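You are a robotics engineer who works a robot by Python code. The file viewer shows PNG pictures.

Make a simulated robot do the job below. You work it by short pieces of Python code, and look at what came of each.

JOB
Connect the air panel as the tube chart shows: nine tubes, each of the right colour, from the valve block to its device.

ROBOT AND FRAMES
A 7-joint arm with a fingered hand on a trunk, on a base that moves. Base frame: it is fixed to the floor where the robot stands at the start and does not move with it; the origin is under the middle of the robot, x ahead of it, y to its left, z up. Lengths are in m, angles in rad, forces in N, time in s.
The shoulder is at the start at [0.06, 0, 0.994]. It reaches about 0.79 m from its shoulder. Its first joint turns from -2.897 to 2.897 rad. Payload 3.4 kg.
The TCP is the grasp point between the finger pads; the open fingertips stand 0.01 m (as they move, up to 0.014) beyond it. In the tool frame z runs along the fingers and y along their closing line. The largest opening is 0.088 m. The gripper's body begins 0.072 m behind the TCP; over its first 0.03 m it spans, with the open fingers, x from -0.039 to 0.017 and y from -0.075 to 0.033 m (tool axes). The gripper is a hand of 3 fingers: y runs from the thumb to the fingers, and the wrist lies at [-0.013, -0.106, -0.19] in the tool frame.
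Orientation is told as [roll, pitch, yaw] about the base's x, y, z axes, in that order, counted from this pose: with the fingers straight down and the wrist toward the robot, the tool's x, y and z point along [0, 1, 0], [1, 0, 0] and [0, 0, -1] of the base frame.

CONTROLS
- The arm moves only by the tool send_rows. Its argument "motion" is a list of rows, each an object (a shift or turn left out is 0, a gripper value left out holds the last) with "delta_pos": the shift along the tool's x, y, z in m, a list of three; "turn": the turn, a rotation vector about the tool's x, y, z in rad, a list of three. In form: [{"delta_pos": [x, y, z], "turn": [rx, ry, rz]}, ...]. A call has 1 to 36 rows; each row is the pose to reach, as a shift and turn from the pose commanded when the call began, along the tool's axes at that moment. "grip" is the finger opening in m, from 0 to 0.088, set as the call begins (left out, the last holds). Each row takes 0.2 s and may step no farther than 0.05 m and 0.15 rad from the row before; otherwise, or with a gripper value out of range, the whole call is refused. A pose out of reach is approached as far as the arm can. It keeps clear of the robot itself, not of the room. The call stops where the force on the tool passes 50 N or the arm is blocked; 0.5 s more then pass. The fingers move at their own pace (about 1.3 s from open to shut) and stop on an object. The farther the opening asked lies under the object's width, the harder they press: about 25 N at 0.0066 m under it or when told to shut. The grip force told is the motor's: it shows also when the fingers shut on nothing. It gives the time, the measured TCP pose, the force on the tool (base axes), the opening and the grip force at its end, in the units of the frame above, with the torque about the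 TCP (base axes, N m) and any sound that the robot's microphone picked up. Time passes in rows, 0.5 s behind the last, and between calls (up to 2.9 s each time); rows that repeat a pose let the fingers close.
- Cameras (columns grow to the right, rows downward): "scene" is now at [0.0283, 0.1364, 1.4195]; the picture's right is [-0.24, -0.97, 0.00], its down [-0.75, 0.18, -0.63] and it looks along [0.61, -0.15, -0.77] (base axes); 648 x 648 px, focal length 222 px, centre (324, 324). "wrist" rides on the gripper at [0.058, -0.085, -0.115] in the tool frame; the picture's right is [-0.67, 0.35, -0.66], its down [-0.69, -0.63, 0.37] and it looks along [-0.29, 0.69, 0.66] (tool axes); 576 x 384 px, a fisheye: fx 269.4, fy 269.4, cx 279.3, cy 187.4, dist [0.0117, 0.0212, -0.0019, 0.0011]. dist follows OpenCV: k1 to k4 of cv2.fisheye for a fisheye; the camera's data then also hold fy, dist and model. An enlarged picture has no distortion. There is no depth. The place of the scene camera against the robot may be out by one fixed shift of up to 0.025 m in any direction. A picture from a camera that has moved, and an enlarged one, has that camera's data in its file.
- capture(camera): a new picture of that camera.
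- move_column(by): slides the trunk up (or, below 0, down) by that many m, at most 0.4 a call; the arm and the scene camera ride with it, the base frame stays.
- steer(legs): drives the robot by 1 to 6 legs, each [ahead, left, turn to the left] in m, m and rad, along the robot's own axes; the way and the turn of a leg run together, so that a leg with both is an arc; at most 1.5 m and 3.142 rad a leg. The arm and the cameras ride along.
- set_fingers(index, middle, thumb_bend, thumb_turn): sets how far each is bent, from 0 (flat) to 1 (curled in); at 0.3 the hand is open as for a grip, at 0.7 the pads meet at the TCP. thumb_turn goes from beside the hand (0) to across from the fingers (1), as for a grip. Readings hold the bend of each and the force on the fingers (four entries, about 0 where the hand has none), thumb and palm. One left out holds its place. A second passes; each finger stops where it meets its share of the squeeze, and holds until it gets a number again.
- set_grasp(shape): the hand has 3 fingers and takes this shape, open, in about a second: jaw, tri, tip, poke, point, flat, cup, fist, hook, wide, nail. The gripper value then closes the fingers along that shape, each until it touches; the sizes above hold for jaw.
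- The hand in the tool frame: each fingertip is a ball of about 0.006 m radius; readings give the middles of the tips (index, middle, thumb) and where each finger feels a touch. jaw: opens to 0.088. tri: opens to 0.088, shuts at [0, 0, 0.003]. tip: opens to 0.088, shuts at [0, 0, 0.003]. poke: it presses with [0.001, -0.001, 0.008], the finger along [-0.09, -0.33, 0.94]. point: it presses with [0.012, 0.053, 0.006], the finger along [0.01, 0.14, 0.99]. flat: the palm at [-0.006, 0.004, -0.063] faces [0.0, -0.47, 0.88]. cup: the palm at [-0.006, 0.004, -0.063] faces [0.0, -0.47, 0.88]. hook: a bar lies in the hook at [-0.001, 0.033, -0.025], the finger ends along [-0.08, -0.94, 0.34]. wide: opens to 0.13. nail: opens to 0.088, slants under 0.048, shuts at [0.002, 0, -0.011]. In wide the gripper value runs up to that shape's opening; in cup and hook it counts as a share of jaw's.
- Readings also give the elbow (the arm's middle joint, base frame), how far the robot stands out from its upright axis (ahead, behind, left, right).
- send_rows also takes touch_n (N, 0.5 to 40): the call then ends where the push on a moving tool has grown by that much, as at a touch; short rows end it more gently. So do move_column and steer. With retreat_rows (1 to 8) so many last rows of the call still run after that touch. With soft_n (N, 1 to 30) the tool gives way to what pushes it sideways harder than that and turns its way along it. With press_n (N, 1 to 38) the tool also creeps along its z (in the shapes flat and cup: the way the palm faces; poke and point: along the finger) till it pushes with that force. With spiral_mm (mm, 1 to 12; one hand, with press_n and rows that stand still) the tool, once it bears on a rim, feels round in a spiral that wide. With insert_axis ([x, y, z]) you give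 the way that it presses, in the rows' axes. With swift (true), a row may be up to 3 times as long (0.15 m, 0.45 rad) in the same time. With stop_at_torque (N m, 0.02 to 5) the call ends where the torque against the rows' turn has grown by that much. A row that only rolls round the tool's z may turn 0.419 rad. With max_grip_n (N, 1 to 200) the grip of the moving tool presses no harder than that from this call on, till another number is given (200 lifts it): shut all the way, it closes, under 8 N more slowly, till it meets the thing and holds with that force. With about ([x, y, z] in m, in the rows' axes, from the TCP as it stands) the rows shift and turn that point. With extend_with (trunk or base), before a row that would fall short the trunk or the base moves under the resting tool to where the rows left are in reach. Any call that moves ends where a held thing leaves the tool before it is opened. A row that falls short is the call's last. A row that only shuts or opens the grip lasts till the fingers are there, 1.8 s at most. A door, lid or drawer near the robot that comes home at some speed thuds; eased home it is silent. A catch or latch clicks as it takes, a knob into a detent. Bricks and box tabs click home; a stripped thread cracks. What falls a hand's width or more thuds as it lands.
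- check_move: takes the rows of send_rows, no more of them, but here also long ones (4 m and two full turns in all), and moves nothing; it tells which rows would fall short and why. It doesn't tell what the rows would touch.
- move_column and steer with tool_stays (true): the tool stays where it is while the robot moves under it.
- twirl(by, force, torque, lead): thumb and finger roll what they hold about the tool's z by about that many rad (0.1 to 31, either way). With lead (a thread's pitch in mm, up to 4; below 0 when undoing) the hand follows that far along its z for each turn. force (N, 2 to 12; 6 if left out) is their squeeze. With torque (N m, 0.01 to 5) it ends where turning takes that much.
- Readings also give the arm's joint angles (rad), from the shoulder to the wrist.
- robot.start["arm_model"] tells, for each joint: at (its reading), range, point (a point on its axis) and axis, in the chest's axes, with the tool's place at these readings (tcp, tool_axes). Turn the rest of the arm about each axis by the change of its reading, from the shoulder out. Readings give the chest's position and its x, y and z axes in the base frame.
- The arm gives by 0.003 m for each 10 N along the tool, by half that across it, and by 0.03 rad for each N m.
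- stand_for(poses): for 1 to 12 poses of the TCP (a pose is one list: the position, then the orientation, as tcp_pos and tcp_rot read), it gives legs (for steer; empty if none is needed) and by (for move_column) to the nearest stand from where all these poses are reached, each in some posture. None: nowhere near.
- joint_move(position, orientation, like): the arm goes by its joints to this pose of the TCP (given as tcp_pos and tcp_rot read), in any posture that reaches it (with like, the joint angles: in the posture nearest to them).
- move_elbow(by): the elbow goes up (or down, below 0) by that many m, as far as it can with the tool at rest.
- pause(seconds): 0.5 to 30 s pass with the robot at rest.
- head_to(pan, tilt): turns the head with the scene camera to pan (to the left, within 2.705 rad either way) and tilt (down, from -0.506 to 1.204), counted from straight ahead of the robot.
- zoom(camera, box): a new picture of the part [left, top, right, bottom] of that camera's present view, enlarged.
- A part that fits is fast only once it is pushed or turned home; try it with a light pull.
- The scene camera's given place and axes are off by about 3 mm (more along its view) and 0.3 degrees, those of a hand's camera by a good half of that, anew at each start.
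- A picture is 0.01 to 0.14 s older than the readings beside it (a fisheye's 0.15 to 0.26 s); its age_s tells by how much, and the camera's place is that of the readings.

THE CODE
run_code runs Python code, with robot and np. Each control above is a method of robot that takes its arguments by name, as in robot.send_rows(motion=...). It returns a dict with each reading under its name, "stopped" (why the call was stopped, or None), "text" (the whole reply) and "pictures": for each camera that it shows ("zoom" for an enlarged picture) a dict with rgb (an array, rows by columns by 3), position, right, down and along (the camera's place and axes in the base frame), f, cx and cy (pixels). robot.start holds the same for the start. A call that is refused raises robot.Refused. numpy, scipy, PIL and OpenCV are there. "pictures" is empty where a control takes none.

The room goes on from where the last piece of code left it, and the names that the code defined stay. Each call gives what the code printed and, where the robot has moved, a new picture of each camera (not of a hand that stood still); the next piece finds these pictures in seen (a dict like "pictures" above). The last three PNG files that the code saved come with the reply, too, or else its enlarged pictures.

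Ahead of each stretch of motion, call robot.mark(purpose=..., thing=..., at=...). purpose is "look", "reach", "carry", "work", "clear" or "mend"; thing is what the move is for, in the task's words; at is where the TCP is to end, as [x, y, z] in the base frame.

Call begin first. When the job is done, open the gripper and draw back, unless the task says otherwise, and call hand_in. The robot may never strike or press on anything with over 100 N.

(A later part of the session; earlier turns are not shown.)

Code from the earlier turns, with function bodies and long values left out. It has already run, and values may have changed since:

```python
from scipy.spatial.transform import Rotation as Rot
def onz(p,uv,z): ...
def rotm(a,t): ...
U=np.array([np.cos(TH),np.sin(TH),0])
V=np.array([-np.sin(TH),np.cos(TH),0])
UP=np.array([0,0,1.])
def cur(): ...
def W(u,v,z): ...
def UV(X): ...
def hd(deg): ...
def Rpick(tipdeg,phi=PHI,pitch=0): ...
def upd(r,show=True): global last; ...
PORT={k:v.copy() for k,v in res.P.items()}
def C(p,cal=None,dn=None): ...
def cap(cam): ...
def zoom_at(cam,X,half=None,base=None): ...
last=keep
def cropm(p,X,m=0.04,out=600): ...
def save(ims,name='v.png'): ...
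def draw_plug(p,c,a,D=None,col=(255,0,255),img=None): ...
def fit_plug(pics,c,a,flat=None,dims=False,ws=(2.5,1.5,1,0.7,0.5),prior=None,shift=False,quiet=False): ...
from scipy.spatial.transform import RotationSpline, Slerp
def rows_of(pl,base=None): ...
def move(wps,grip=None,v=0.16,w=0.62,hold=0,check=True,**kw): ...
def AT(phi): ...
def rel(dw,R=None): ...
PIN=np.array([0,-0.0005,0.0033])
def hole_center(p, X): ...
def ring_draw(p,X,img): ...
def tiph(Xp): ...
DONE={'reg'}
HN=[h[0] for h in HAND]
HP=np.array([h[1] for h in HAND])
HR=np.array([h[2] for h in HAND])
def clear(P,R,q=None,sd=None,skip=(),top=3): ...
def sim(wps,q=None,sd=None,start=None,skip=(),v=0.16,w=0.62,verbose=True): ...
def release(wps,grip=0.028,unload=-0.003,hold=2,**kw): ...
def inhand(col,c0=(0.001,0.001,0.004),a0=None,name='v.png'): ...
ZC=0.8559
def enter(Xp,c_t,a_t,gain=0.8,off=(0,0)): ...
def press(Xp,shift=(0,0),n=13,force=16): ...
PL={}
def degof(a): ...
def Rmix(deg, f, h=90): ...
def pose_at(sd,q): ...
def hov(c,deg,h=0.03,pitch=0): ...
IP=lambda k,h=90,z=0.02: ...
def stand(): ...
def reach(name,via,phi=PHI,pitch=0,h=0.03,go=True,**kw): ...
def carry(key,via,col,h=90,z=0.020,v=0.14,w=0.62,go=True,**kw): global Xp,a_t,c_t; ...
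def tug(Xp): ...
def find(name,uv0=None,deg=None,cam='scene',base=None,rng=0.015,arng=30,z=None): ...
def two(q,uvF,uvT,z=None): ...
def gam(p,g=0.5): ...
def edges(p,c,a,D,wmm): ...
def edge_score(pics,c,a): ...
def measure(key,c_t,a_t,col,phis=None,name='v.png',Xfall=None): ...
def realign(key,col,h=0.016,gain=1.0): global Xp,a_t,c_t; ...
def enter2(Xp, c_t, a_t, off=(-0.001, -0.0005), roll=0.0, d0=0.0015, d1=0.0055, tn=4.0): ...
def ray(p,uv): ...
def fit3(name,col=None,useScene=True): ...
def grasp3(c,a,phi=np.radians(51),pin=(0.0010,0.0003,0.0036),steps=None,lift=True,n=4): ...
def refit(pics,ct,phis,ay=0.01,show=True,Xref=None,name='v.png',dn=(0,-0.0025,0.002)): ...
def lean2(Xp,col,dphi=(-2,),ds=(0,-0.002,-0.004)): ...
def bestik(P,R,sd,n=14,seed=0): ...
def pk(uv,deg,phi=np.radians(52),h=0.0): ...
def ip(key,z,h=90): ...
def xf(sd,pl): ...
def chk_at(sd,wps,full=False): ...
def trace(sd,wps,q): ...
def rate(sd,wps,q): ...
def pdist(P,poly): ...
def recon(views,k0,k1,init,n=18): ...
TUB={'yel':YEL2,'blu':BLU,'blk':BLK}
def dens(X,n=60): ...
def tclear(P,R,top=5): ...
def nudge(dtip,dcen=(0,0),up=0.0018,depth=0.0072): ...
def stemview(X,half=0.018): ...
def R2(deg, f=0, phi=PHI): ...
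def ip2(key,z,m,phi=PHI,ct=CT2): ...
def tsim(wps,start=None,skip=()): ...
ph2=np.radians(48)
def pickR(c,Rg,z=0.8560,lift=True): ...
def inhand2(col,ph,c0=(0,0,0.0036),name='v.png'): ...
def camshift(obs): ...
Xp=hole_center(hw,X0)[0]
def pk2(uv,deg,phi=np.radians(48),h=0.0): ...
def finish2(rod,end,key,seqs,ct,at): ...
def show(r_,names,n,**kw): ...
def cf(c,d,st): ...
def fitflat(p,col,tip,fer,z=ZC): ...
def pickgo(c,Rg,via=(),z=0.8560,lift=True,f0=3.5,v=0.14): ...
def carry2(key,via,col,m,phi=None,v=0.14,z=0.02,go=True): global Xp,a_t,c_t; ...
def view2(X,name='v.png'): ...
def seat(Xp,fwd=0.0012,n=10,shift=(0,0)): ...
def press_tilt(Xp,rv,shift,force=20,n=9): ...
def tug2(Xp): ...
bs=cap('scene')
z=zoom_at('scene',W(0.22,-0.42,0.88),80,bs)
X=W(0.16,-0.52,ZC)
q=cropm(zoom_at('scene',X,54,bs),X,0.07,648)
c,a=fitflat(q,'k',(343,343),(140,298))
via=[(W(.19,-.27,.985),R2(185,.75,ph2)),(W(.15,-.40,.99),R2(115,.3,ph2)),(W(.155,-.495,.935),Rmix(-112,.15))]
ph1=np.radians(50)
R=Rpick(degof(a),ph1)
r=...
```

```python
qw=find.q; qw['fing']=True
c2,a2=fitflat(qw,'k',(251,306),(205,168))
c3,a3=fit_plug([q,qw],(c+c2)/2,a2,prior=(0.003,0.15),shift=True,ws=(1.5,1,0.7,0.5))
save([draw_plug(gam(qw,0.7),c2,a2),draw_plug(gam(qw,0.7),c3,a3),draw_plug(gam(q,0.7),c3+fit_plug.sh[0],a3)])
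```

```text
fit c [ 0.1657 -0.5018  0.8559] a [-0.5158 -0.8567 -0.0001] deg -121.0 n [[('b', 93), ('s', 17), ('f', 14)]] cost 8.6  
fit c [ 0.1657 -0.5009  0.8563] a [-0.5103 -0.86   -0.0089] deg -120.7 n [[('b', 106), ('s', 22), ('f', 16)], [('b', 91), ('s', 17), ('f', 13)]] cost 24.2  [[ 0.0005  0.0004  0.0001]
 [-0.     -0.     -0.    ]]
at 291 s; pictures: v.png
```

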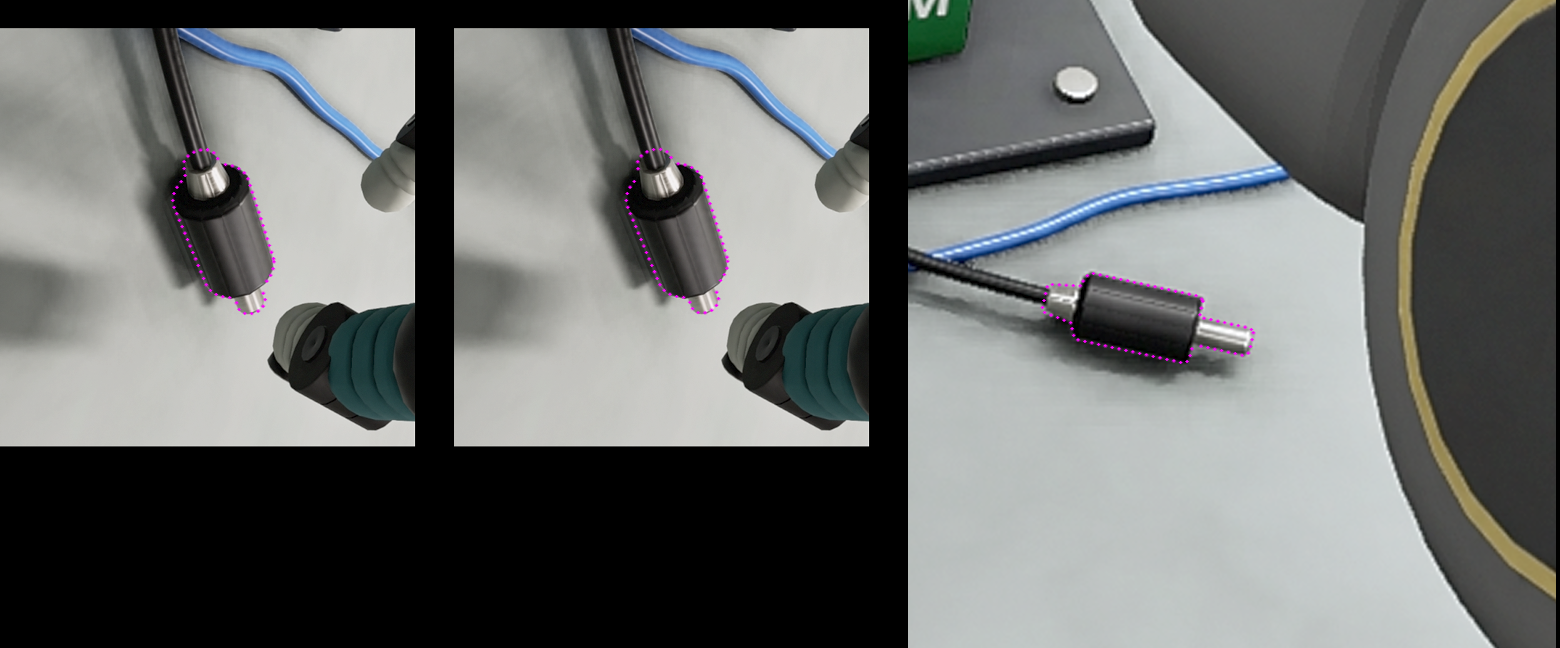

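```python
DEST=PORT['tB']+UP*0.015; c=c3.copy(); c[2]=ZC
r=pickR(c,Rpick(-121,np.radians(51)))
c_t,a_t=inhand('k',a0=AT(np.radians(51)))
via2=[(W(.235,-.43,0.995),Rmix(-106,.5)),(W(.35,-.27,.99),Rmix(-86,.95)),(W(.365,-.165,.958),Rmix(-81,1))]
print(carry('tB',via2,'k',h=100,go=False)); tsim(via2+[ip('tB',0.02,100)],skip=('k1',))
```

```text
t 292.4 stop: None | uvz [ 0.1676 -0.4984  0.86  ] rot [-0.682 -0.002 -0.431] F [0.4, 0.7, 1.4] T [-0.02, -0.02, -0.03] w 0.0277 gf 0.0
   q [ 0.84  0.52  1.05  1.98 -1.48  1.31  1.22] elb [-0.11 -0.46  1.17] {'touch': [[0.0036, 0.02, 0.0098], None, [0.0027, -0.0228, 0.0097]], "joints allow a turn about the tool's z of": [2.094, -2.443]}
[1.1, 0.0, 0.0, 0.0, 0.7, 0.1]
t 293.8 stop: None | uvz [ 0.1677 -0.5006  0.8595] rot [-0.679 -0.002 -0.432] F [1.1, -0.4, 1.7] T [-0.01, 0.0, 0.01] w 0.0118 gf 7.3
   q [ 0.84  0.52  1.05  1.99 -1.48  1.31  1.22] elb [-0.12 -0.46  1.17] {'mean force': [0.37, -0.52, 2.12], 'touch': [[0.0011, 0.0072, 0.0052], None, [-0.0007, -0.0084, 0.0024]], "joints allow a turn about the tool's z of": [2.094, -2.443]}
[9.6, 0.0, 0.1, 0.0, 7.6, 0.0] [[0.0015, 0.0089, 0.0029], [-0.0072, -0.0021, -0.042], [0.0002, -0.0126, 0.0019]]
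t 295.3 stop: None | uvz [ 0.1684 -0.5012  0.891 ] rot [-0.679 -0.002 -0.43 ] F [-0.1, -0.3, -0.3] T [0.03, 0.01, 0.01] w 0.0107 gf 4.7
   q [ 0.9   0.45  1.12  1.95 -1.41  1.31  1.13] elb [-0.13 -0.45  1.18] {'touch': [[0.0004, 0.0052, 0.0037], None, [-0.0001, -0.0091, 0.0023]], "joints allow a turn about the tool's z of": [1.92, -2.443]}
[3.7, 0.1, 0.0, 0.0, 3.6, 0.0] [[0.0014, 0.0095, 0.0031], [-0.0068, -0.0022, -0.0485], [0.0006, -0.0137, 0.0018]]
in hand [ 0.0011 -0.0006  0.005 ] [-0.7578  0.0558  0.65  ] n 0.0047 s 0.0019 phi 49.4
sim rows 23 err 0.0001 margin 0.61 maxdq 0.16 q [ 0.37  1.27  1.42  0.95 -0.65  0.73  0.48] [('index-vac', 36), ('mid-push', 42), ('index-push', 43), ('index-plugpA', 45), ('mid-plugpB', 46)]
23 rows: every row is in reach
True
   tubes [('index-blk', 29), ('palm-blk', 34), ('mid-blk', 37), ('index-blu', 46)]
at 295 s; pictures: scene, wrist, v.png
```

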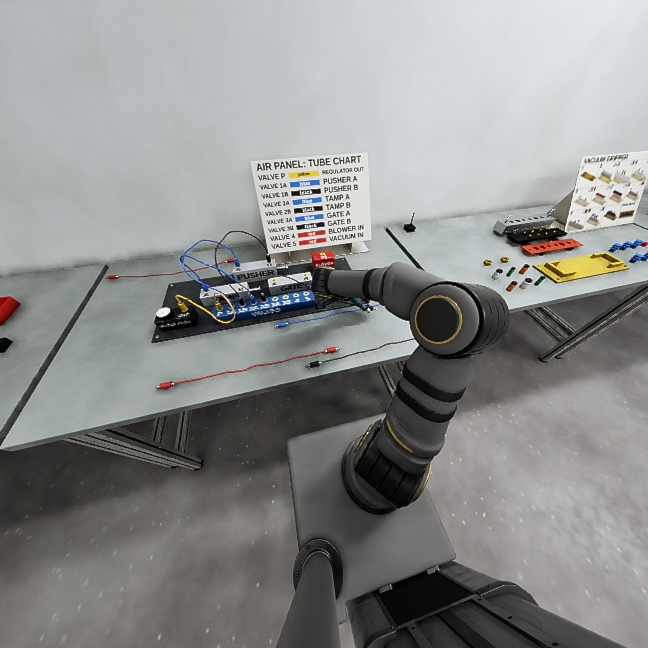

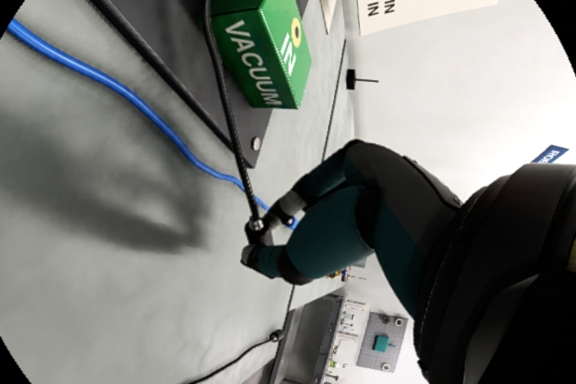

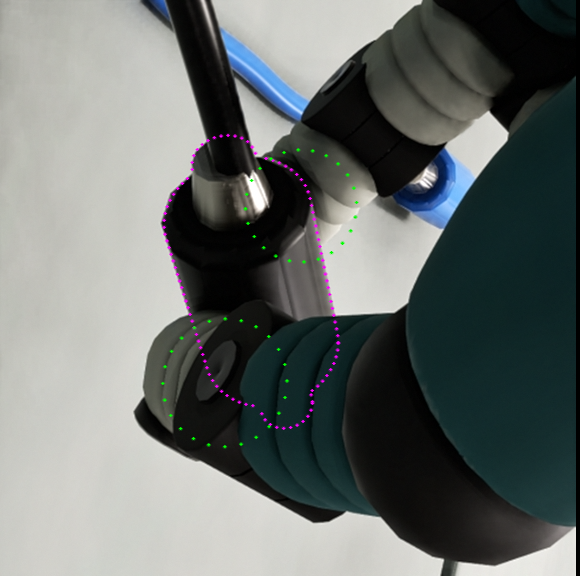

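```python
r=carry('tB',via2,'k',h=100,v=0.13)
```

```text
sim rows 24 err 0.0001 margin 0.61 maxdq 0.15 q [ 0.37  1.27  1.42  0.95 -0.66  0.73  0.48] [('index-vac', 36), ('mid-push', 42), ('index-push', 43), ('index-plugpA', 45), ('mid-plugpB', 45)]
24 rows: every row is in reach
t 300.6 stop: None | uvz [ 0.364  -0.1212  0.9421] rot [0.92  0.045 0.282] F [0.6, 0.1, 0.0] T [0.01, 0.0, 0.0] w 0.011 gf 4.4
   q [ 0.36  1.26  1.41  0.95 -0.64  0.72  0.48] elb [ 0.01 -0.43  1.03] {'mean force': [0.14, 0.08, -0.28], 'touch': [[0.0004, 0.006, 0.0032], None, [-0.0002, -0.0082, 0.002]], "joints allow a turn about the tool's z of": [0.698, -0.698]}
   err mm [-0.8  0.1 -0.4] rad 0.0013
scene ring offset uv mm [1.7 1. ] score 10.2
wrist ring offset uv mm [-1.8  2.2] score 13.6
   phi 51.1 ay -0.055 [0.0001 0.0017 0.0047] score 123
   phi 51.1 ay -0.051 [0.     0.0018 0.0048] score 123
   phi 51.2 ay -0.059 [0.     0.0019 0.0049] score 123
tip-port mm [ 0.8 -1.8 18.3] centre [ 3.4 -2.  42.8] tilt [-6.1  0.4]
at 301 s; pictures: scene, wrist, v.png
```

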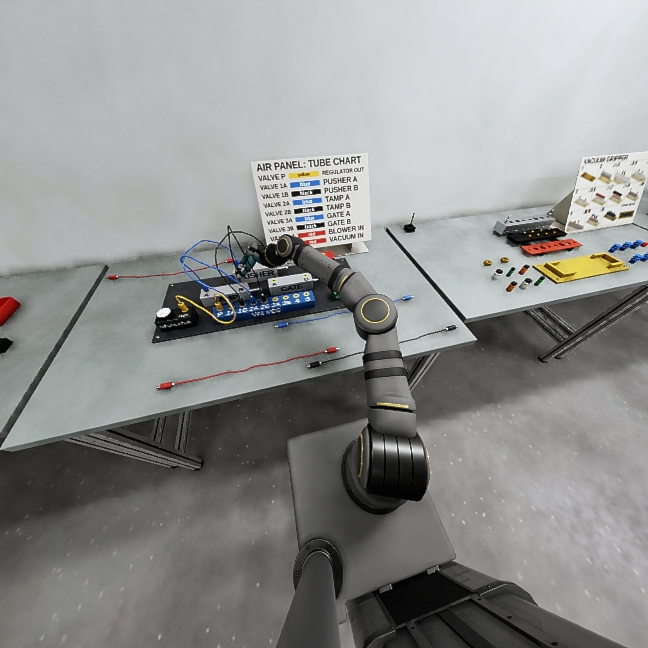

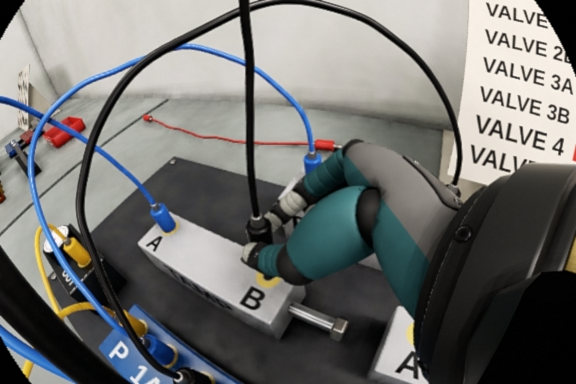

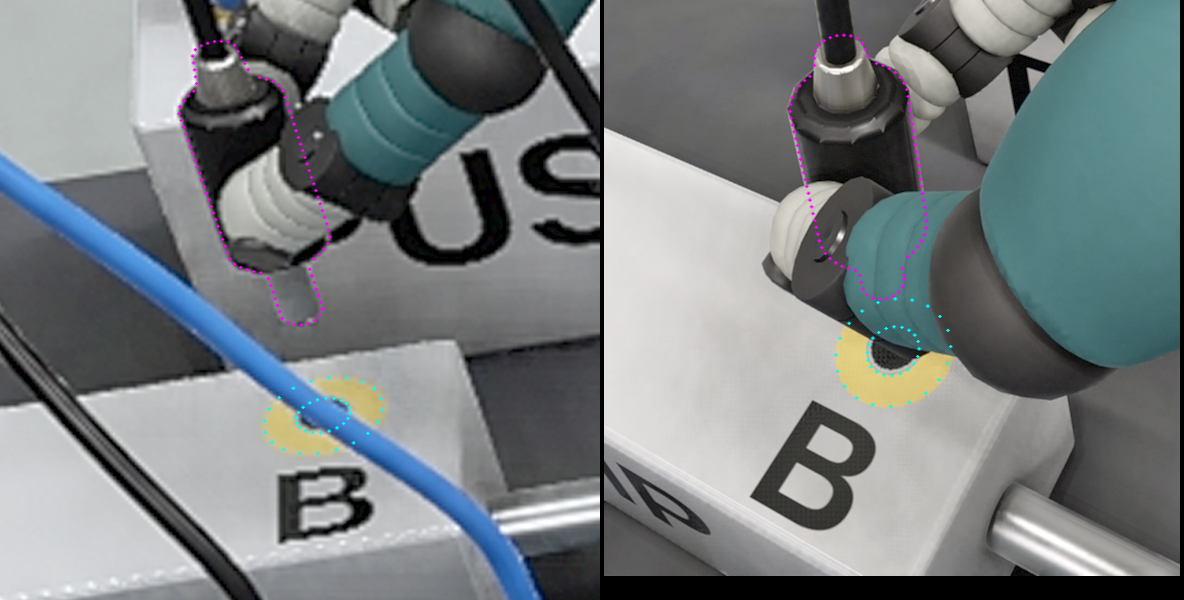

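```python
r=enter(Xp,c_t,a_t,0.85,off=(-0.0002,-0.0003))
q=stemview(Xp,0.025)
```

```text
t 303.9 stop: stopped in row 11: the force on the tool changed by as much as was asked; the commanded pose now lies on the row's line, as far along as the tool got | uvz [ 0.36   -0.1193  0.9228] rot [ 0.898 -0.042  0.281] F [0.4, -0.3, 1.8] T [-0.02, -0.01, 0.01] w 0.0106 gf 8.4
   q [ 0.44  1.28  1.41  1.1  -0.7   0.58  0.47] elb [ 0.01 -0.45  1.02] {'touch': [[0.0012, 0.007, 0.0028], None, [0.0012, -0.0085, 0.0019]], "joints allow a turn about the tool's z of": [0.873, -0.873], 'stopped in row 11': "the force on the tool changed by as much as was asked; the commanded pose now lies on the row's line, as far along as the tool got"}
tip mm [-0.7 -0.  -1.1] [7.3, 0.0, 0.1, 0.0, 7.6, 0.1]
at 304 s; pictures: scene, wrist, v.png
```

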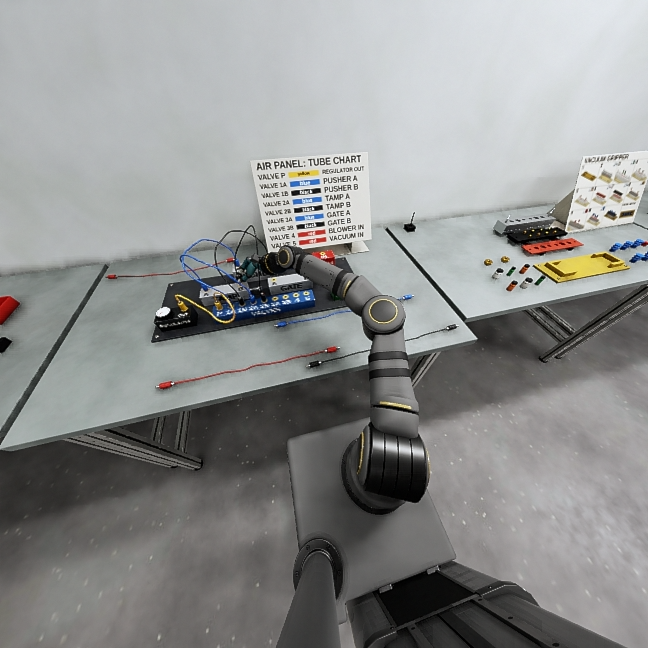

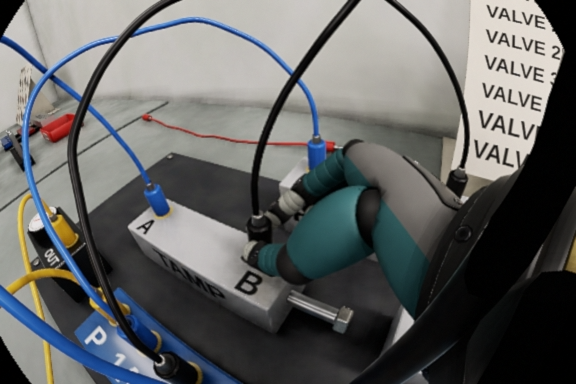

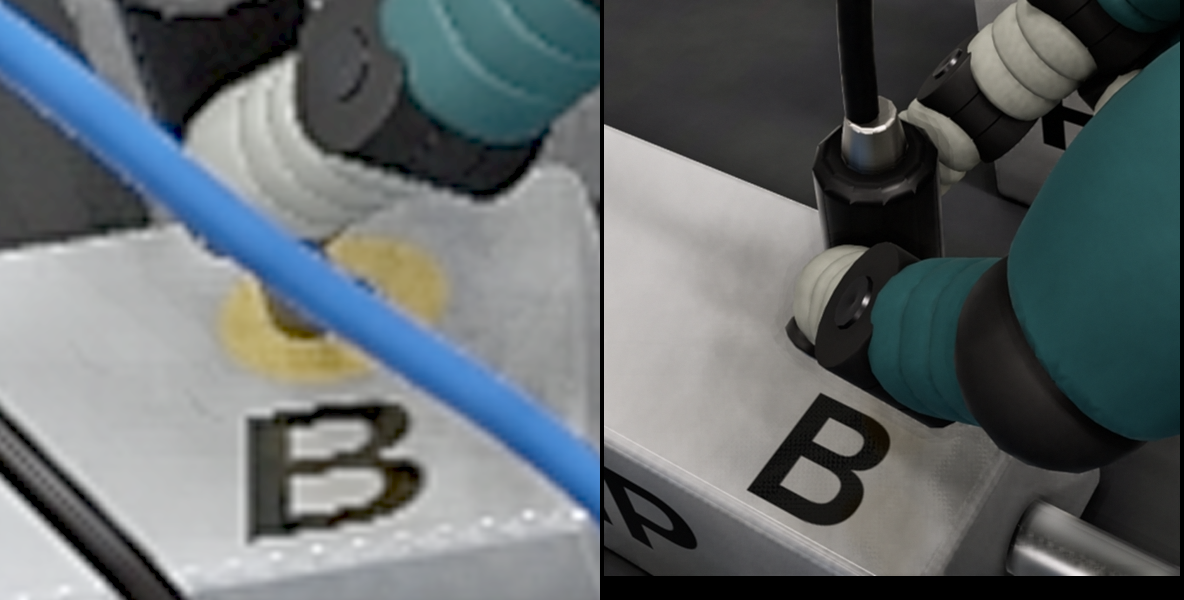

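```python
bs=cap('scene'); bw=cap('wrist'); T,R=cur()
hs=cropm(zoom_at('scene',Xp,54,bs),Xp+UP*0.018,0.035); hw=zoom_at('wrist',Xp+UP*0.018,50,bw)
for p in (hs,hw): p['fing']=True;p['col']='k'
Xs,s_=hole_center(hs,PORT['tB']+0.0017*U+0.001*V); print('scene ring',np.round((UV(Xs)-UV(PORT['tB']))*1000,1),s_)
hs['position']=hs['position']+(Xp-Xs)
ct,at=refit([hs,hw],c_t,(42,46,50),ay=-0.04,Xref=Xp)
qq=cropm(zoom_at('scene',Xp,54,bs),Xs,0.014,600); g=gam(qq,0.55); save([ring_draw(qq,Xs,g['rgb'].copy())],'b.png')
```

```text
scene ring [1.4 0.8 0. ] 7.72047
   phi 47.7 ay -0.034 [0.0002 0.0028 0.0057] score 104
   phi 47.6 ay -0.032 [0.0002 0.0028 0.0057] score 104
   phi 47.8 ay -0.035 [0.0001 0.0028 0.0058] score 103
tip-port mm [ 0.4  2.5 -1.5] centre [ 0.5  0.9 23.2] tilt [-0.2  3.6]
at 304 s; pictures: v.png, b.png
```

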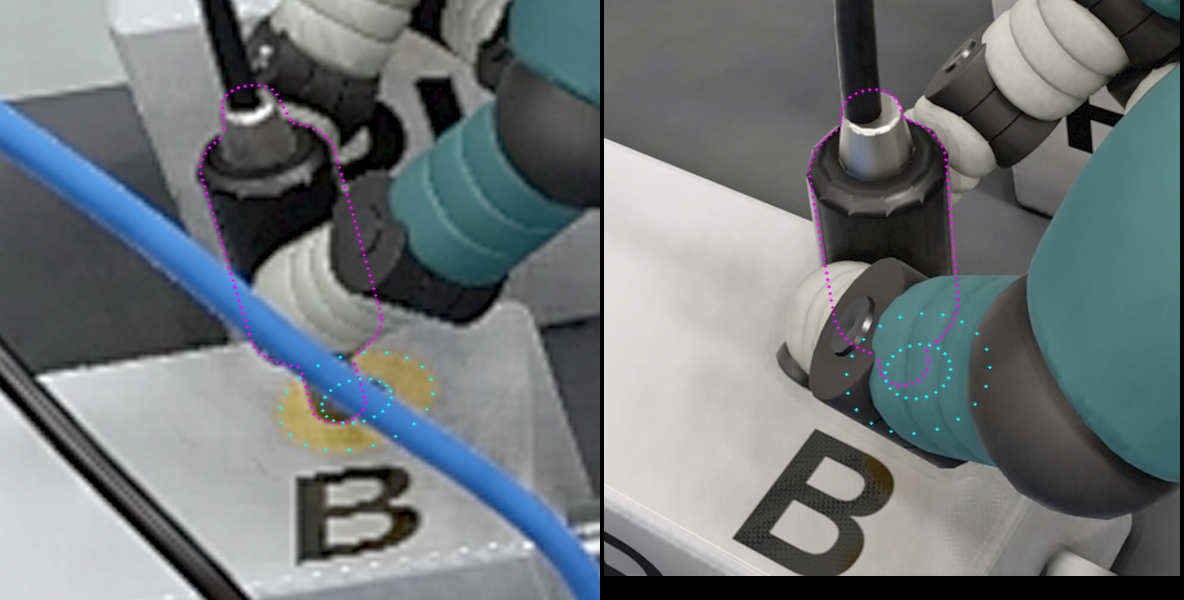

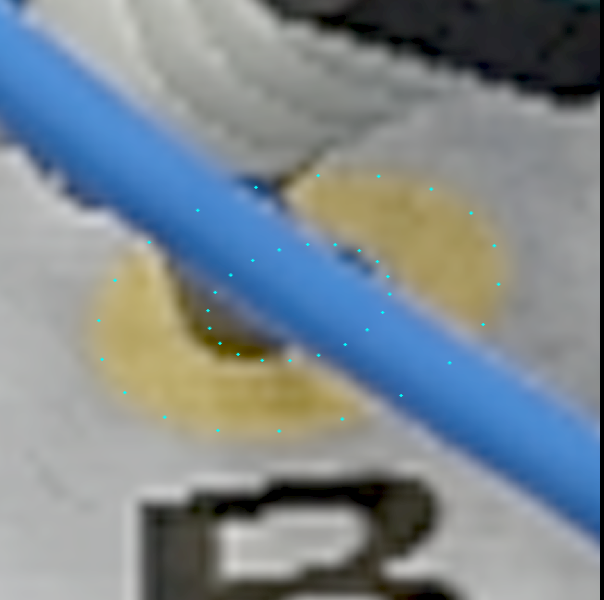

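```python
c_t,a_t=ct,at
off=UV(onz(C(qq),(249,318),Xs[2]))-UV(Xs); print(np.round(off*1000,1))
r=nudge((-off[0],-off[1]),dcen=(0.0004,-0.0009))
q=stemview(Xp,0.025)
```

```text
[-0.5  2.2  0. ]
t 306.3 stop: None | uvz [ 0.3617 -0.1187  0.9178] rot [ 0.85  -0.04   0.281] F [1.7, 0.4, 3.0] T [0.03, -0.04, 0.01] w 0.0109 gf 10.6
   q [ 0.42  1.26  1.38  1.09 -0.72  0.58  0.48] elb [ 0.01 -0.45  1.02] {'touch': [[0.0006, 0.0075, 0.0029], None, [0.001, -0.0082, 0.0019]], "joints allow a turn about the tool's z of": [0.873, -0.873]}
tip mm [ 2.3  1.7 -6.7] [10.2, 0.0, 0.0, 0.1, 9.4, 0.0]
at 306 s; pictures: scene, wrist, v.png
```

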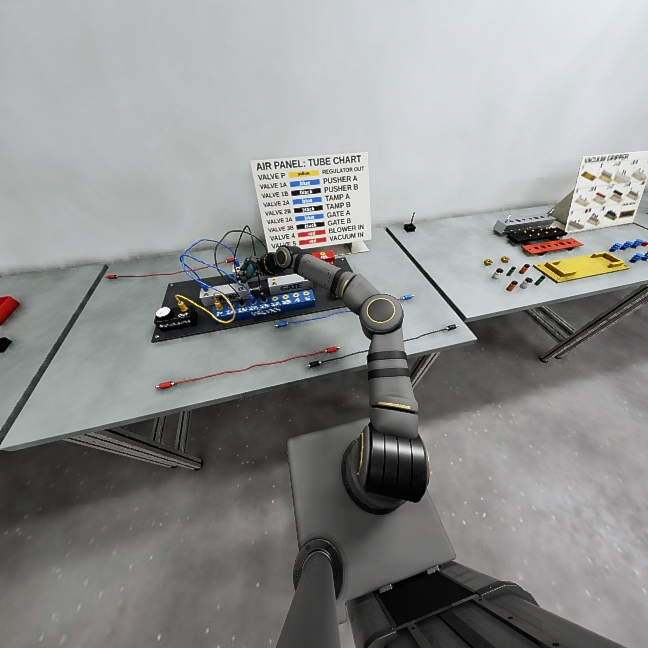

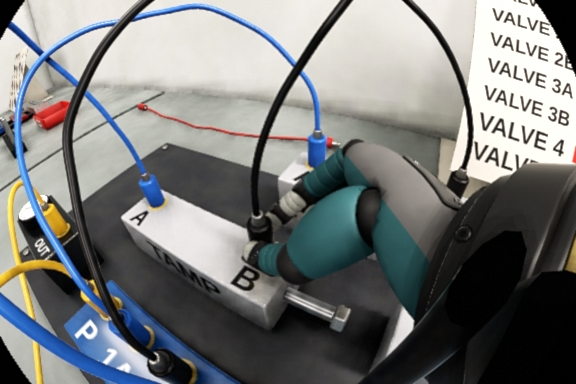

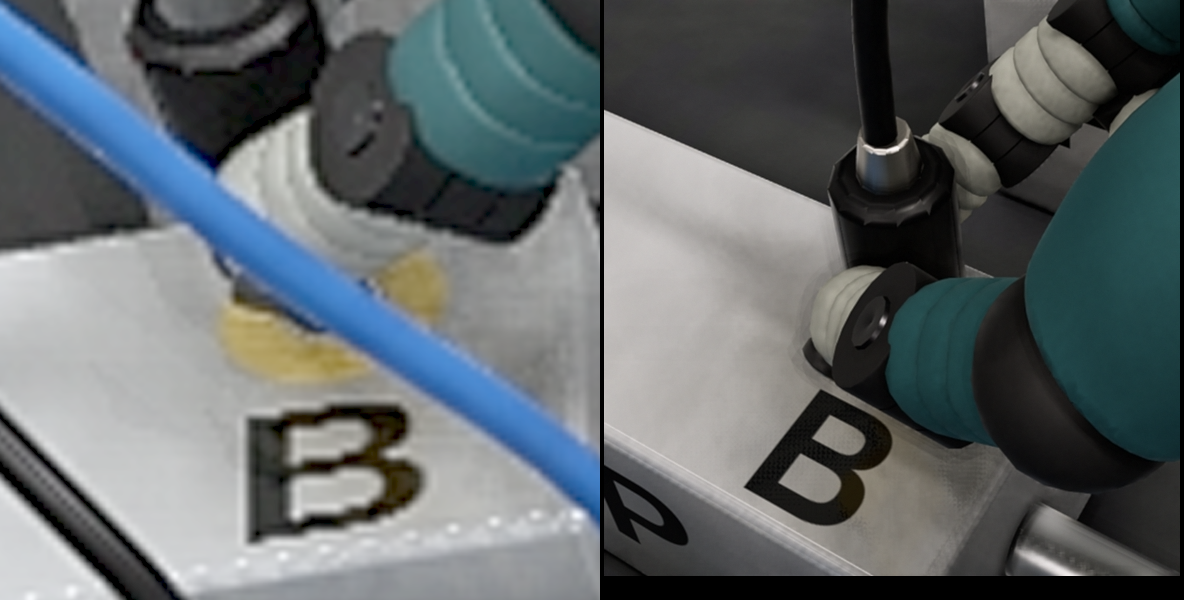

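```python
lean2.sh=Xp-Xs
ct,at=lean2(Xp,'k',dphi=(-2,2))
```

```text
phi 49.9 ay -0.077 [-0.0008  0.0018  0.0056] score 94
   phi 48.2 ay -0.024 [-0.0007  0.0023  0.0059] score 96
   phi 48.3 ay -0.028 [-0.0007  0.0023  0.0059] score 94
tip-port mm [ 2.1  0.9 -7.4] centre [ 1.8  0.7 17.3] tilt [0.6 0.5]
at 306 s; pictures: v.png
```

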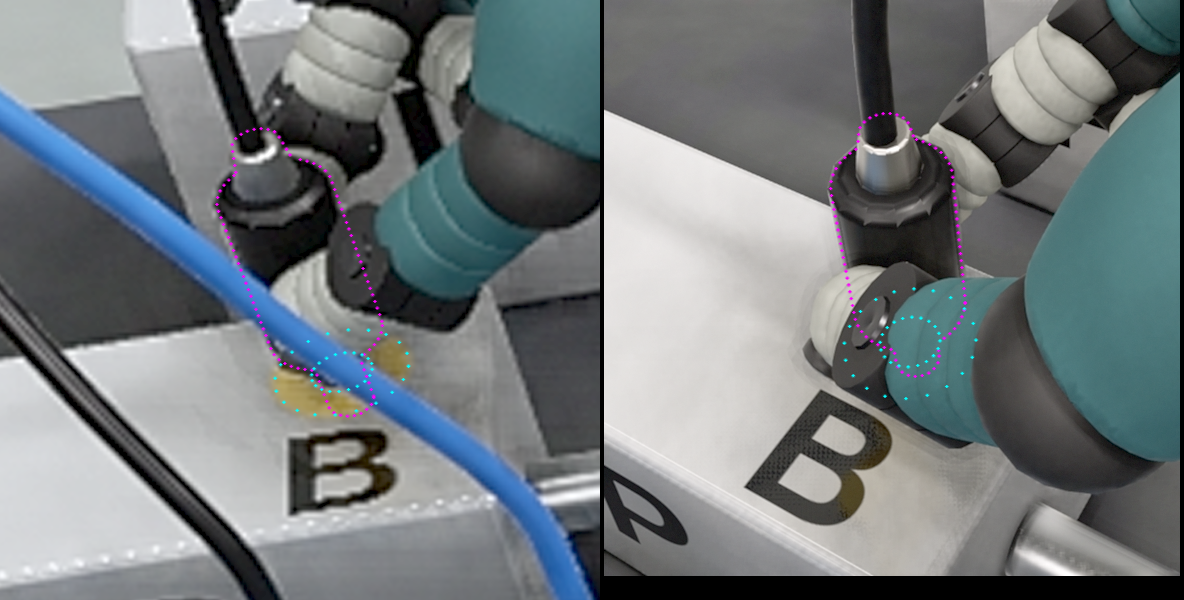

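```python
r=press(Xp,shift=(0.0002,0.0002),n=11,force=17)
if 'heard' in r: r=tug2(Xp)
q=stemview(Xp,0.025)
```

```text
t 308.7 stop: None | uvz [ 0.362  -0.1212  0.9083] rot [ 0.854 -0.047  0.279] F [1.3, 0.5, 16.0] T [0.07, 0.01, 0.03] w 0.009 gf 23.7
   q [ 0.42  1.28  1.37  1.1  -0.72  0.56  0.46] elb [ 0.01 -0.45  1.02] {'mean force': [0.91, 0.74, 11.44], 'touch': [[0.0022, 0.0073, 0.0031], None, [0.0026, -0.0072, 0.0019]], "joints allow a turn about the tool's z of": [0.873, -0.873], 'heard': 'snap'}
tip mm [  2.8  -0.6 -16.2] [25.5, 0.0, 0.0, 0.0, 24.0, 0.0]
t 310.1 stop: None | uvz [ 0.3614 -0.1194  0.9118] rot [ 0.847 -0.039  0.281] F [1.0, -0.4, 0.2] T [-0.04, 0.04, -0.01] w 0.008 gf 11.0
   q [ 0.42  1.26  1.37  1.1  -0.71  0.57  0.47] elb [ 0.01 -0.44  1.02] {'touch': [[0.0004, 0.0066, 0.0043], None, [0.0003, -0.0079, 0.0022]], "joints allow a turn about the tool's z of": [0.873, -0.873]}
tip mm [  2.    0.9 -12.8] [10.0, 0.1, 0.0, 0.0, 9.5, 0.0]
at 310 s; pictures: scene, wrist, v.png
```

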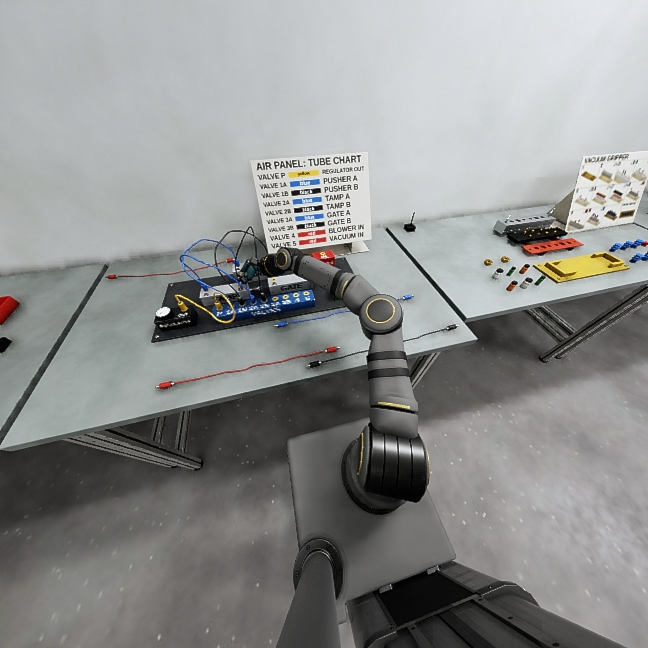

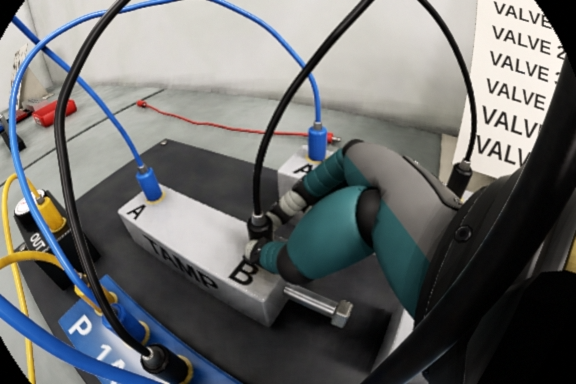

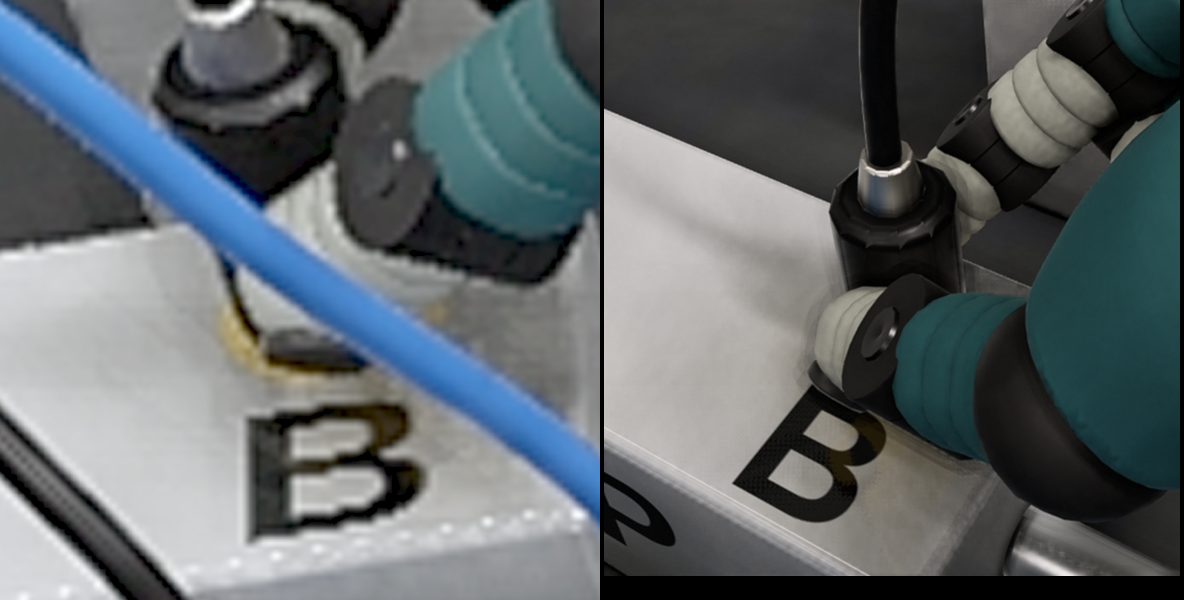

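```python
r=upd(robot.send_rows(motion=[rel(UP*h) for h in (0.002,0.0033,0.0033)]))
if r['contact_force'][2]<-1.2:
    DONE.add('tB'); r=release(None,grip=0.026,unload=-0.002)
bs=cap('scene'); V7=zoom_at('scene',W(0.33,-0.16,0.97),56,bs); q=cropm(zoom_at('scene',Xp,54,bs),Xp+UP*0.012,0.035,576); save([gam(V7,0.7),gam(q,0.7)],'a.png')
save([find('b2L',(0.192,-0.2285),92,base=bs),find('b2R',(0.21,-0.66),-90,base=bs,rng=0.025)],'b.png')
```

```text
t 311.3 stop: None | uvz [ 0.3596 -0.1184  0.9139] rot [ 0.846 -0.036  0.282] F [-1.9, -1.0, -4.5] T [-0.01, 0.02, 0.01] w 0.0079 gf 24.7
   q [ 0.41  1.25  1.37  1.1  -0.71  0.58  0.48] elb [ 0.01 -0.45  1.02] {'touch': [[0.0009, 0.0062, 0.0031], None, [-0.0027, -0.0084, 0.0021]], "joints allow a turn about the tool's z of": [0.873, -0.873]}
t 313.0 stop: None | uvz [ 0.3649 -0.1456  0.9515] rot [ 0.844 -0.04   0.282] F [0.2, 0.0, -1.1] T [0.0, 0.03, -0.02] w 0.0273 gf 0.0
   q [ 0.45  1.22  1.42  1.04 -0.66  0.68  0.43] elb [ 0.   -0.45  1.03] {"joints allow a turn about the tool's z of": [0.873, -0.698]}
b2L 0.91 fit c [ 0.1933 -0.2273  0.8559] a [-0.0313  0.9995 -0.    ] deg 91.8 n [[('b', 106), ('s', 32), ('f', 14)]] cost 1.9  
b2R 0.84 fit c [ 0.2083 -0.6625  0.8559] a [ 0.048  -0.9988 -0.    ] deg -87.3 n [[('b', 93), ('s', 31), ('f', 2)]] cost 2.6
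at 313 s; pictures: scene, wrist, a.png, b.png
```

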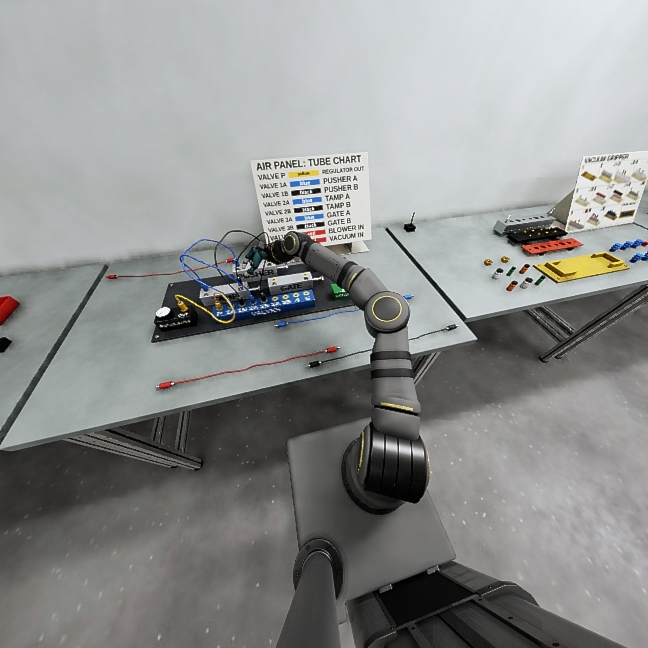

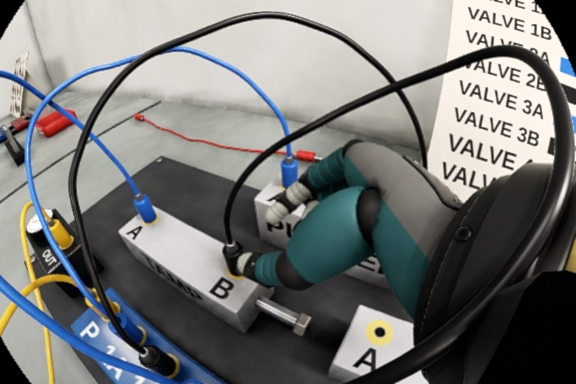

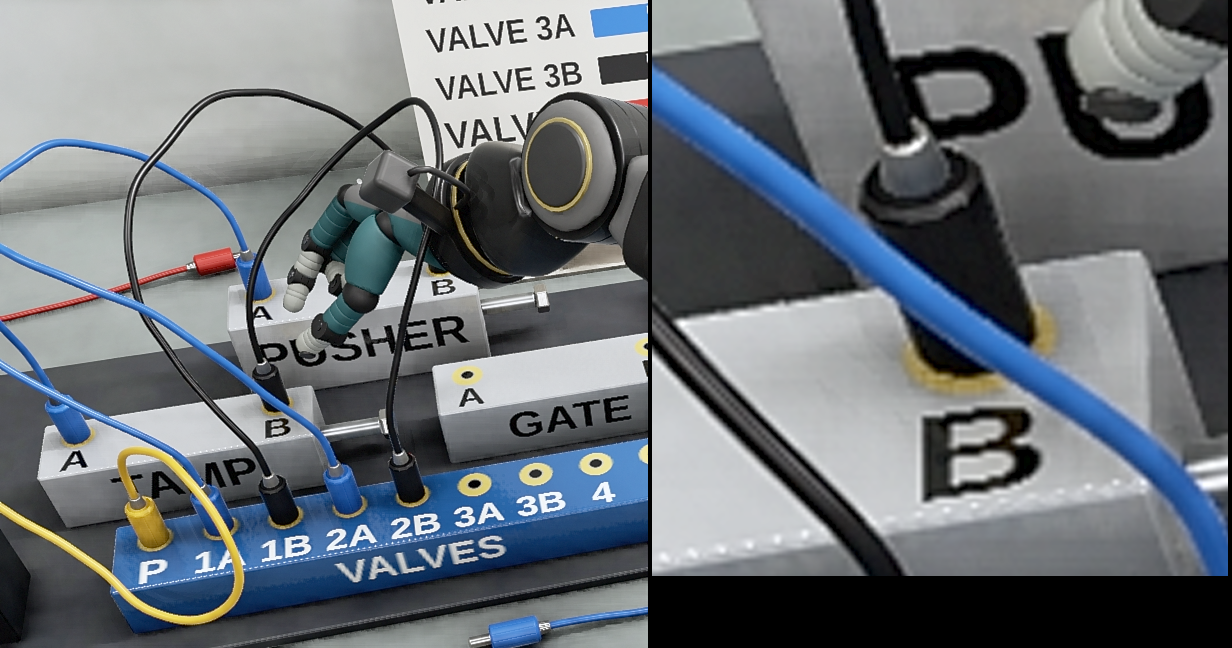

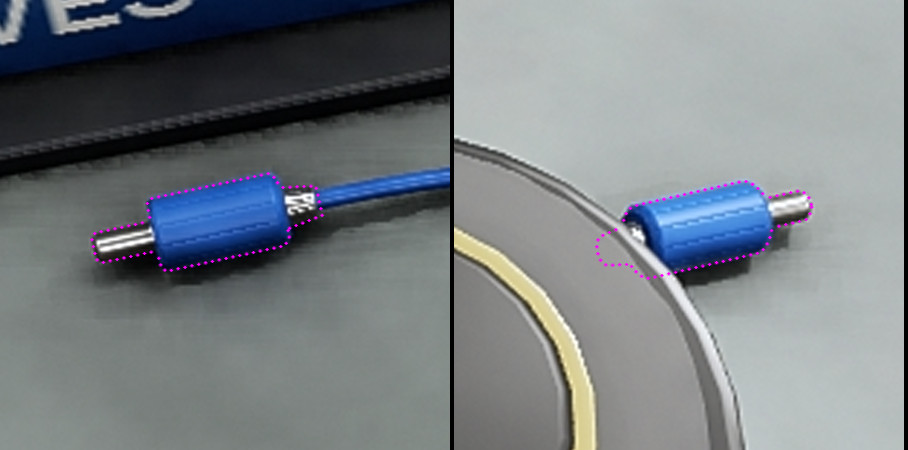

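```python
THING='blue tube'
T,R=cur(); c,a=PL['b2L']; Rg=R2(degof(a),0,ph2); Pg=c-Rg@PIN
Rm=Slerp([0,1],Rot.from_matrix([R,Rg]))
w0=[(W(.372,-.21,.957),R),(W(.36,-.30,.975),Rm(0.15).as_matrix()),(W(.26,-.34,.985),Rm(0.65).as_matrix()),(W(.185,-.29,.945),Rg)]
TUB.pop('k1',None); sim(w0+[(Pg+UP*0.03,Rg),(Pg,Rg)]); tsim(w0)
robot.mark(purpose='reach',thing=THING,at=[float(x) for x in Pg])
r=move(w0,hold=2,v=0.14)
bs=cap('scene'); V8=zoom_at('scene',W(0.33,-0.16,0.97),56,bs); V8w=cap('wrist'); save([gam(V8,0.7)],'a.png')
```

```text
sim rows 18 err 0.0000 margin 0.38 maxdq 0.19 q [ 1.19  0.75  1.39  2.19 -0.65  0.09  0.7 ] [('index-valve', 1), ('mid-valve', 5), ('index-plate', 7), ('index-plugtB', 42), ('index-plugpB', 43)]
   tubes [('index-blk', 23), ('mid-blk', 32), ('palm-blk', 34), ('index-blu', 65)]
16 rows: every row is in reach
t 316.8 stop: None | uvz [ 0.1842 -0.2909  0.9443] rot [ 0.738 -0.002  0.141] F [-0.1, 0.0, -0.4] T [0.0, -0.02, 0.01] w 0.0275 gf 0.1
   q [ 1.53  0.92  1.76  2.11 -0.59  0.48  0.58] elb [-0.19 -0.58  1.11] {'mean force': [0.21, -0.2, -0.3], "joints allow a turn about the tool's z of": [2.618, -2.618]}
   err mm [-0.7 -1.  -0.7] rad 0.0056
at 317 s; pictures: scene, wrist, a.png
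```

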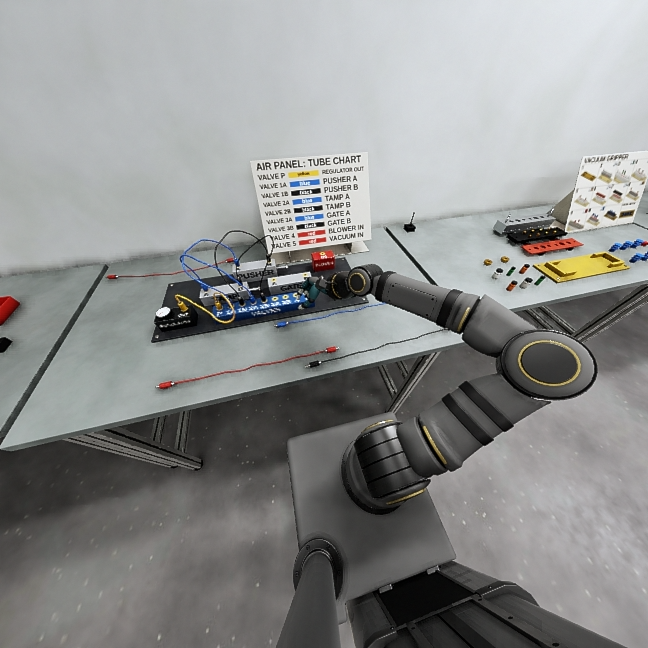

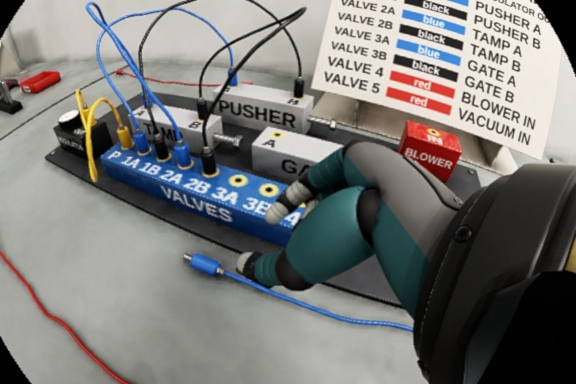

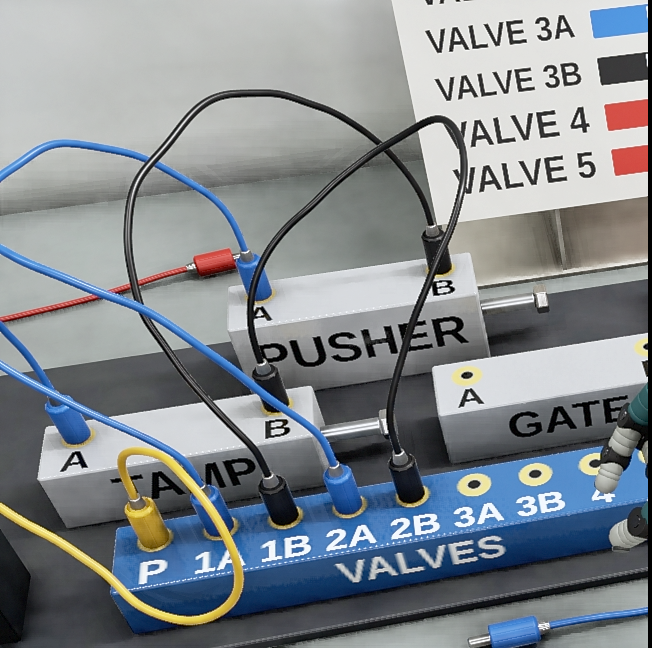

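```python
k1a=[(396,452),(390,420),(398,370),(420,295),(450,220),(464,165),(455,128),(435,119),(395,140),(340,175),(285,220),(257,270),(251,320),(261,362)]
k1w=[(206,146),(205,125),(215,100),(240,62),(272,35),(304,10),(290,13),(260,27),(230,42),(207,65),(200,98)]
TUB['k1']=recon([(V8,k1a),(V8w,k1w)],'2B','tB',[(0.28,-0.21,1.0),(0.33,-0.24,1.07),(0.37,-0.17,1.04)]); print(np.round(TUB['k1'],3))
def R2p(deg,phi,pitch): return rotm(hd(deg),pitch)@R2(deg,0,phi)
for ph in (42,48,55):
  for pt in (0,-5,-9,5):
    Rg=R2p(degof(a),np.radians(ph),np.radians(pt)); Pg=c-Rg@PIN; print(ph,pt,[(k,round(d*1000)) for k,d in clear(Pg,Rg,top=3)],'y.z %.2f'%Rg[2,1])
ii=[i for i,x in enumerate(HN) if x in('index','mid')]; print(np.round(np.c_[HP[ii],HR[ii]],3))
for key in ('3A',):
  for m in (200,210,225):
    P,R=ip2(key,-0.012,m,np.radians(52)); print(m,[(k,round(d*1000)) for k,d in clear(P,R,top=3)],tclear(P,R,3))
for h in (75,90,100):
    P,R=ip('gA',-0.012,h); print('gA',h,[(k,round(d*1000)) for k,d in clear(P,R,top=3)],tclear(P,R,3))
```

```text
2B tB cost 26 len 0.397
[[ 0.275 -0.187  0.924]
 [ 0.275 -0.187  0.948]
 [ 0.279 -0.195  0.97 ]
 [ 0.286 -0.206  0.989]
 [ 0.295 -0.218  1.008]
 [ 0.307 -0.231  1.024]
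 [ 0.319 -0.242  1.041]
 [ 0.339 -0.25   1.048]
 [ 0.363 -0.249  1.05 ]
 [ 0.383 -0.239  1.047]
 [ 0.389 -0.219  1.037]
 [ 0.391 -0.199  1.026]
 [ 0.389 -0.178  1.016]
 [ 0.386 -0.157  1.006]
 [ 0.38  -0.14   0.992]
 [ 0.372 -0.126  0.975]
 [ 0.367 -0.119  0.953]
 [ 0.363 -0.117  0.93 ]]
42 0 [('index-valve', 1), ('mid-valve', 4), ('index-plate', 6)] y.z 0.00
42 -5 [('index-valve', 4), ('mid-valve', 7), ('index-plate', 7)] y.z 0.09
42 -9 [('index-valve', 6), ('index-plate', 9), ('mid-valve', 10)] y.z 0.16
42 5 [('index-valve', -3), ('mid-valve', 2), ('index-plate', 4)] y.z -0.09
48 0 [('index-valve', 1), ('mid-valve', 5), ('index-plate', 7)] y.z 0.00
48 -5 [('index-valve', 4), ('index-plate', 8), ('mid-valve', 9)] y.z 0.09
48 -9 [('index-valve', 7), ('index-plate', 10), ('mid-valve', 12)] y.z 0.16
48 5 [('index-valve', -2), ('mid-valve', 1), ('index-plate', 5)] y.z -0.09
55 0 [('index-valve', 2), ('index-plate', 8), ('mid-valve', 8)] y.z 0.00
55 -5 [('index-valve', 5), ('index-plate', 10), ('mid-valve', 12)] y.z 0.09
55 -9 [('index-valve', 8), ('index-plate', 11), ('mid-valve', 16)] y.z 0.16
55 5 [('index-valve', -1), ('mid-valve', 3), ('index-plate', 6)] y.z -0.09
[[ 0.     0.018 -0.012  0.008]
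 [ 0.002  0.027 -0.024  0.008]
 [ 0.003  0.036 -0.035  0.009]
 [ 0.003  0.036 -0.035  0.009]
 [ 0.004  0.036 -0.05   0.01 ]
 [ 0.005  0.036 -0.065  0.012]
 [-0.007  0.    -0.04   0.008]
 [-0.01   0.01  -0.038  0.008]
 [-0.012  0.02  -0.035  0.009]
 [-0.012  0.02  -0.035  0.009]
 [-0.013  0.025 -0.048  0.01 ]
 [-0.014  0.03  -0.06   0.011]]
200 [('index-plug2B', 13), ('thumb-valve', 13), ('index-valve', 14)] [('index-k1', 21), ('mid-k1', 27), ('index-b1', 49)]
210 [('thumb-valve', 13), ('index-valve', 14), ('index-plug2B', 17)] [('index-k1', 25), ('mid-k1', 31), ('index-b1', 54)]
225 [('thumb-valve', 13), ('index-valve', 14), ('index-plug2B', 22)] [('index-k1', 30), ('mid-k1', 37), ('index-b1', 60)]
gA 75 [('index-gate', 13), ('thumb-gate', 13), ('mid-gate', 14)] [('cam-k1', 42), ('thumb-k1', 68), ('index-blk', 69)]
gA 90 [('index-gate', 13), ('thumb-gate', 13), ('mid-gate', 15)] [('cam-k1', 49), ('index-blk', 57), ('thumb-k1', 74)]
gA 100 [('thumb-gate', 13), ('index-gate', 13), ('mid-gate', 17)] [('index-blk', 50), ('cam-k1', 55), ('mid-blk', 68)]
at 317 s; pictures: none, as the robot has not moved
```

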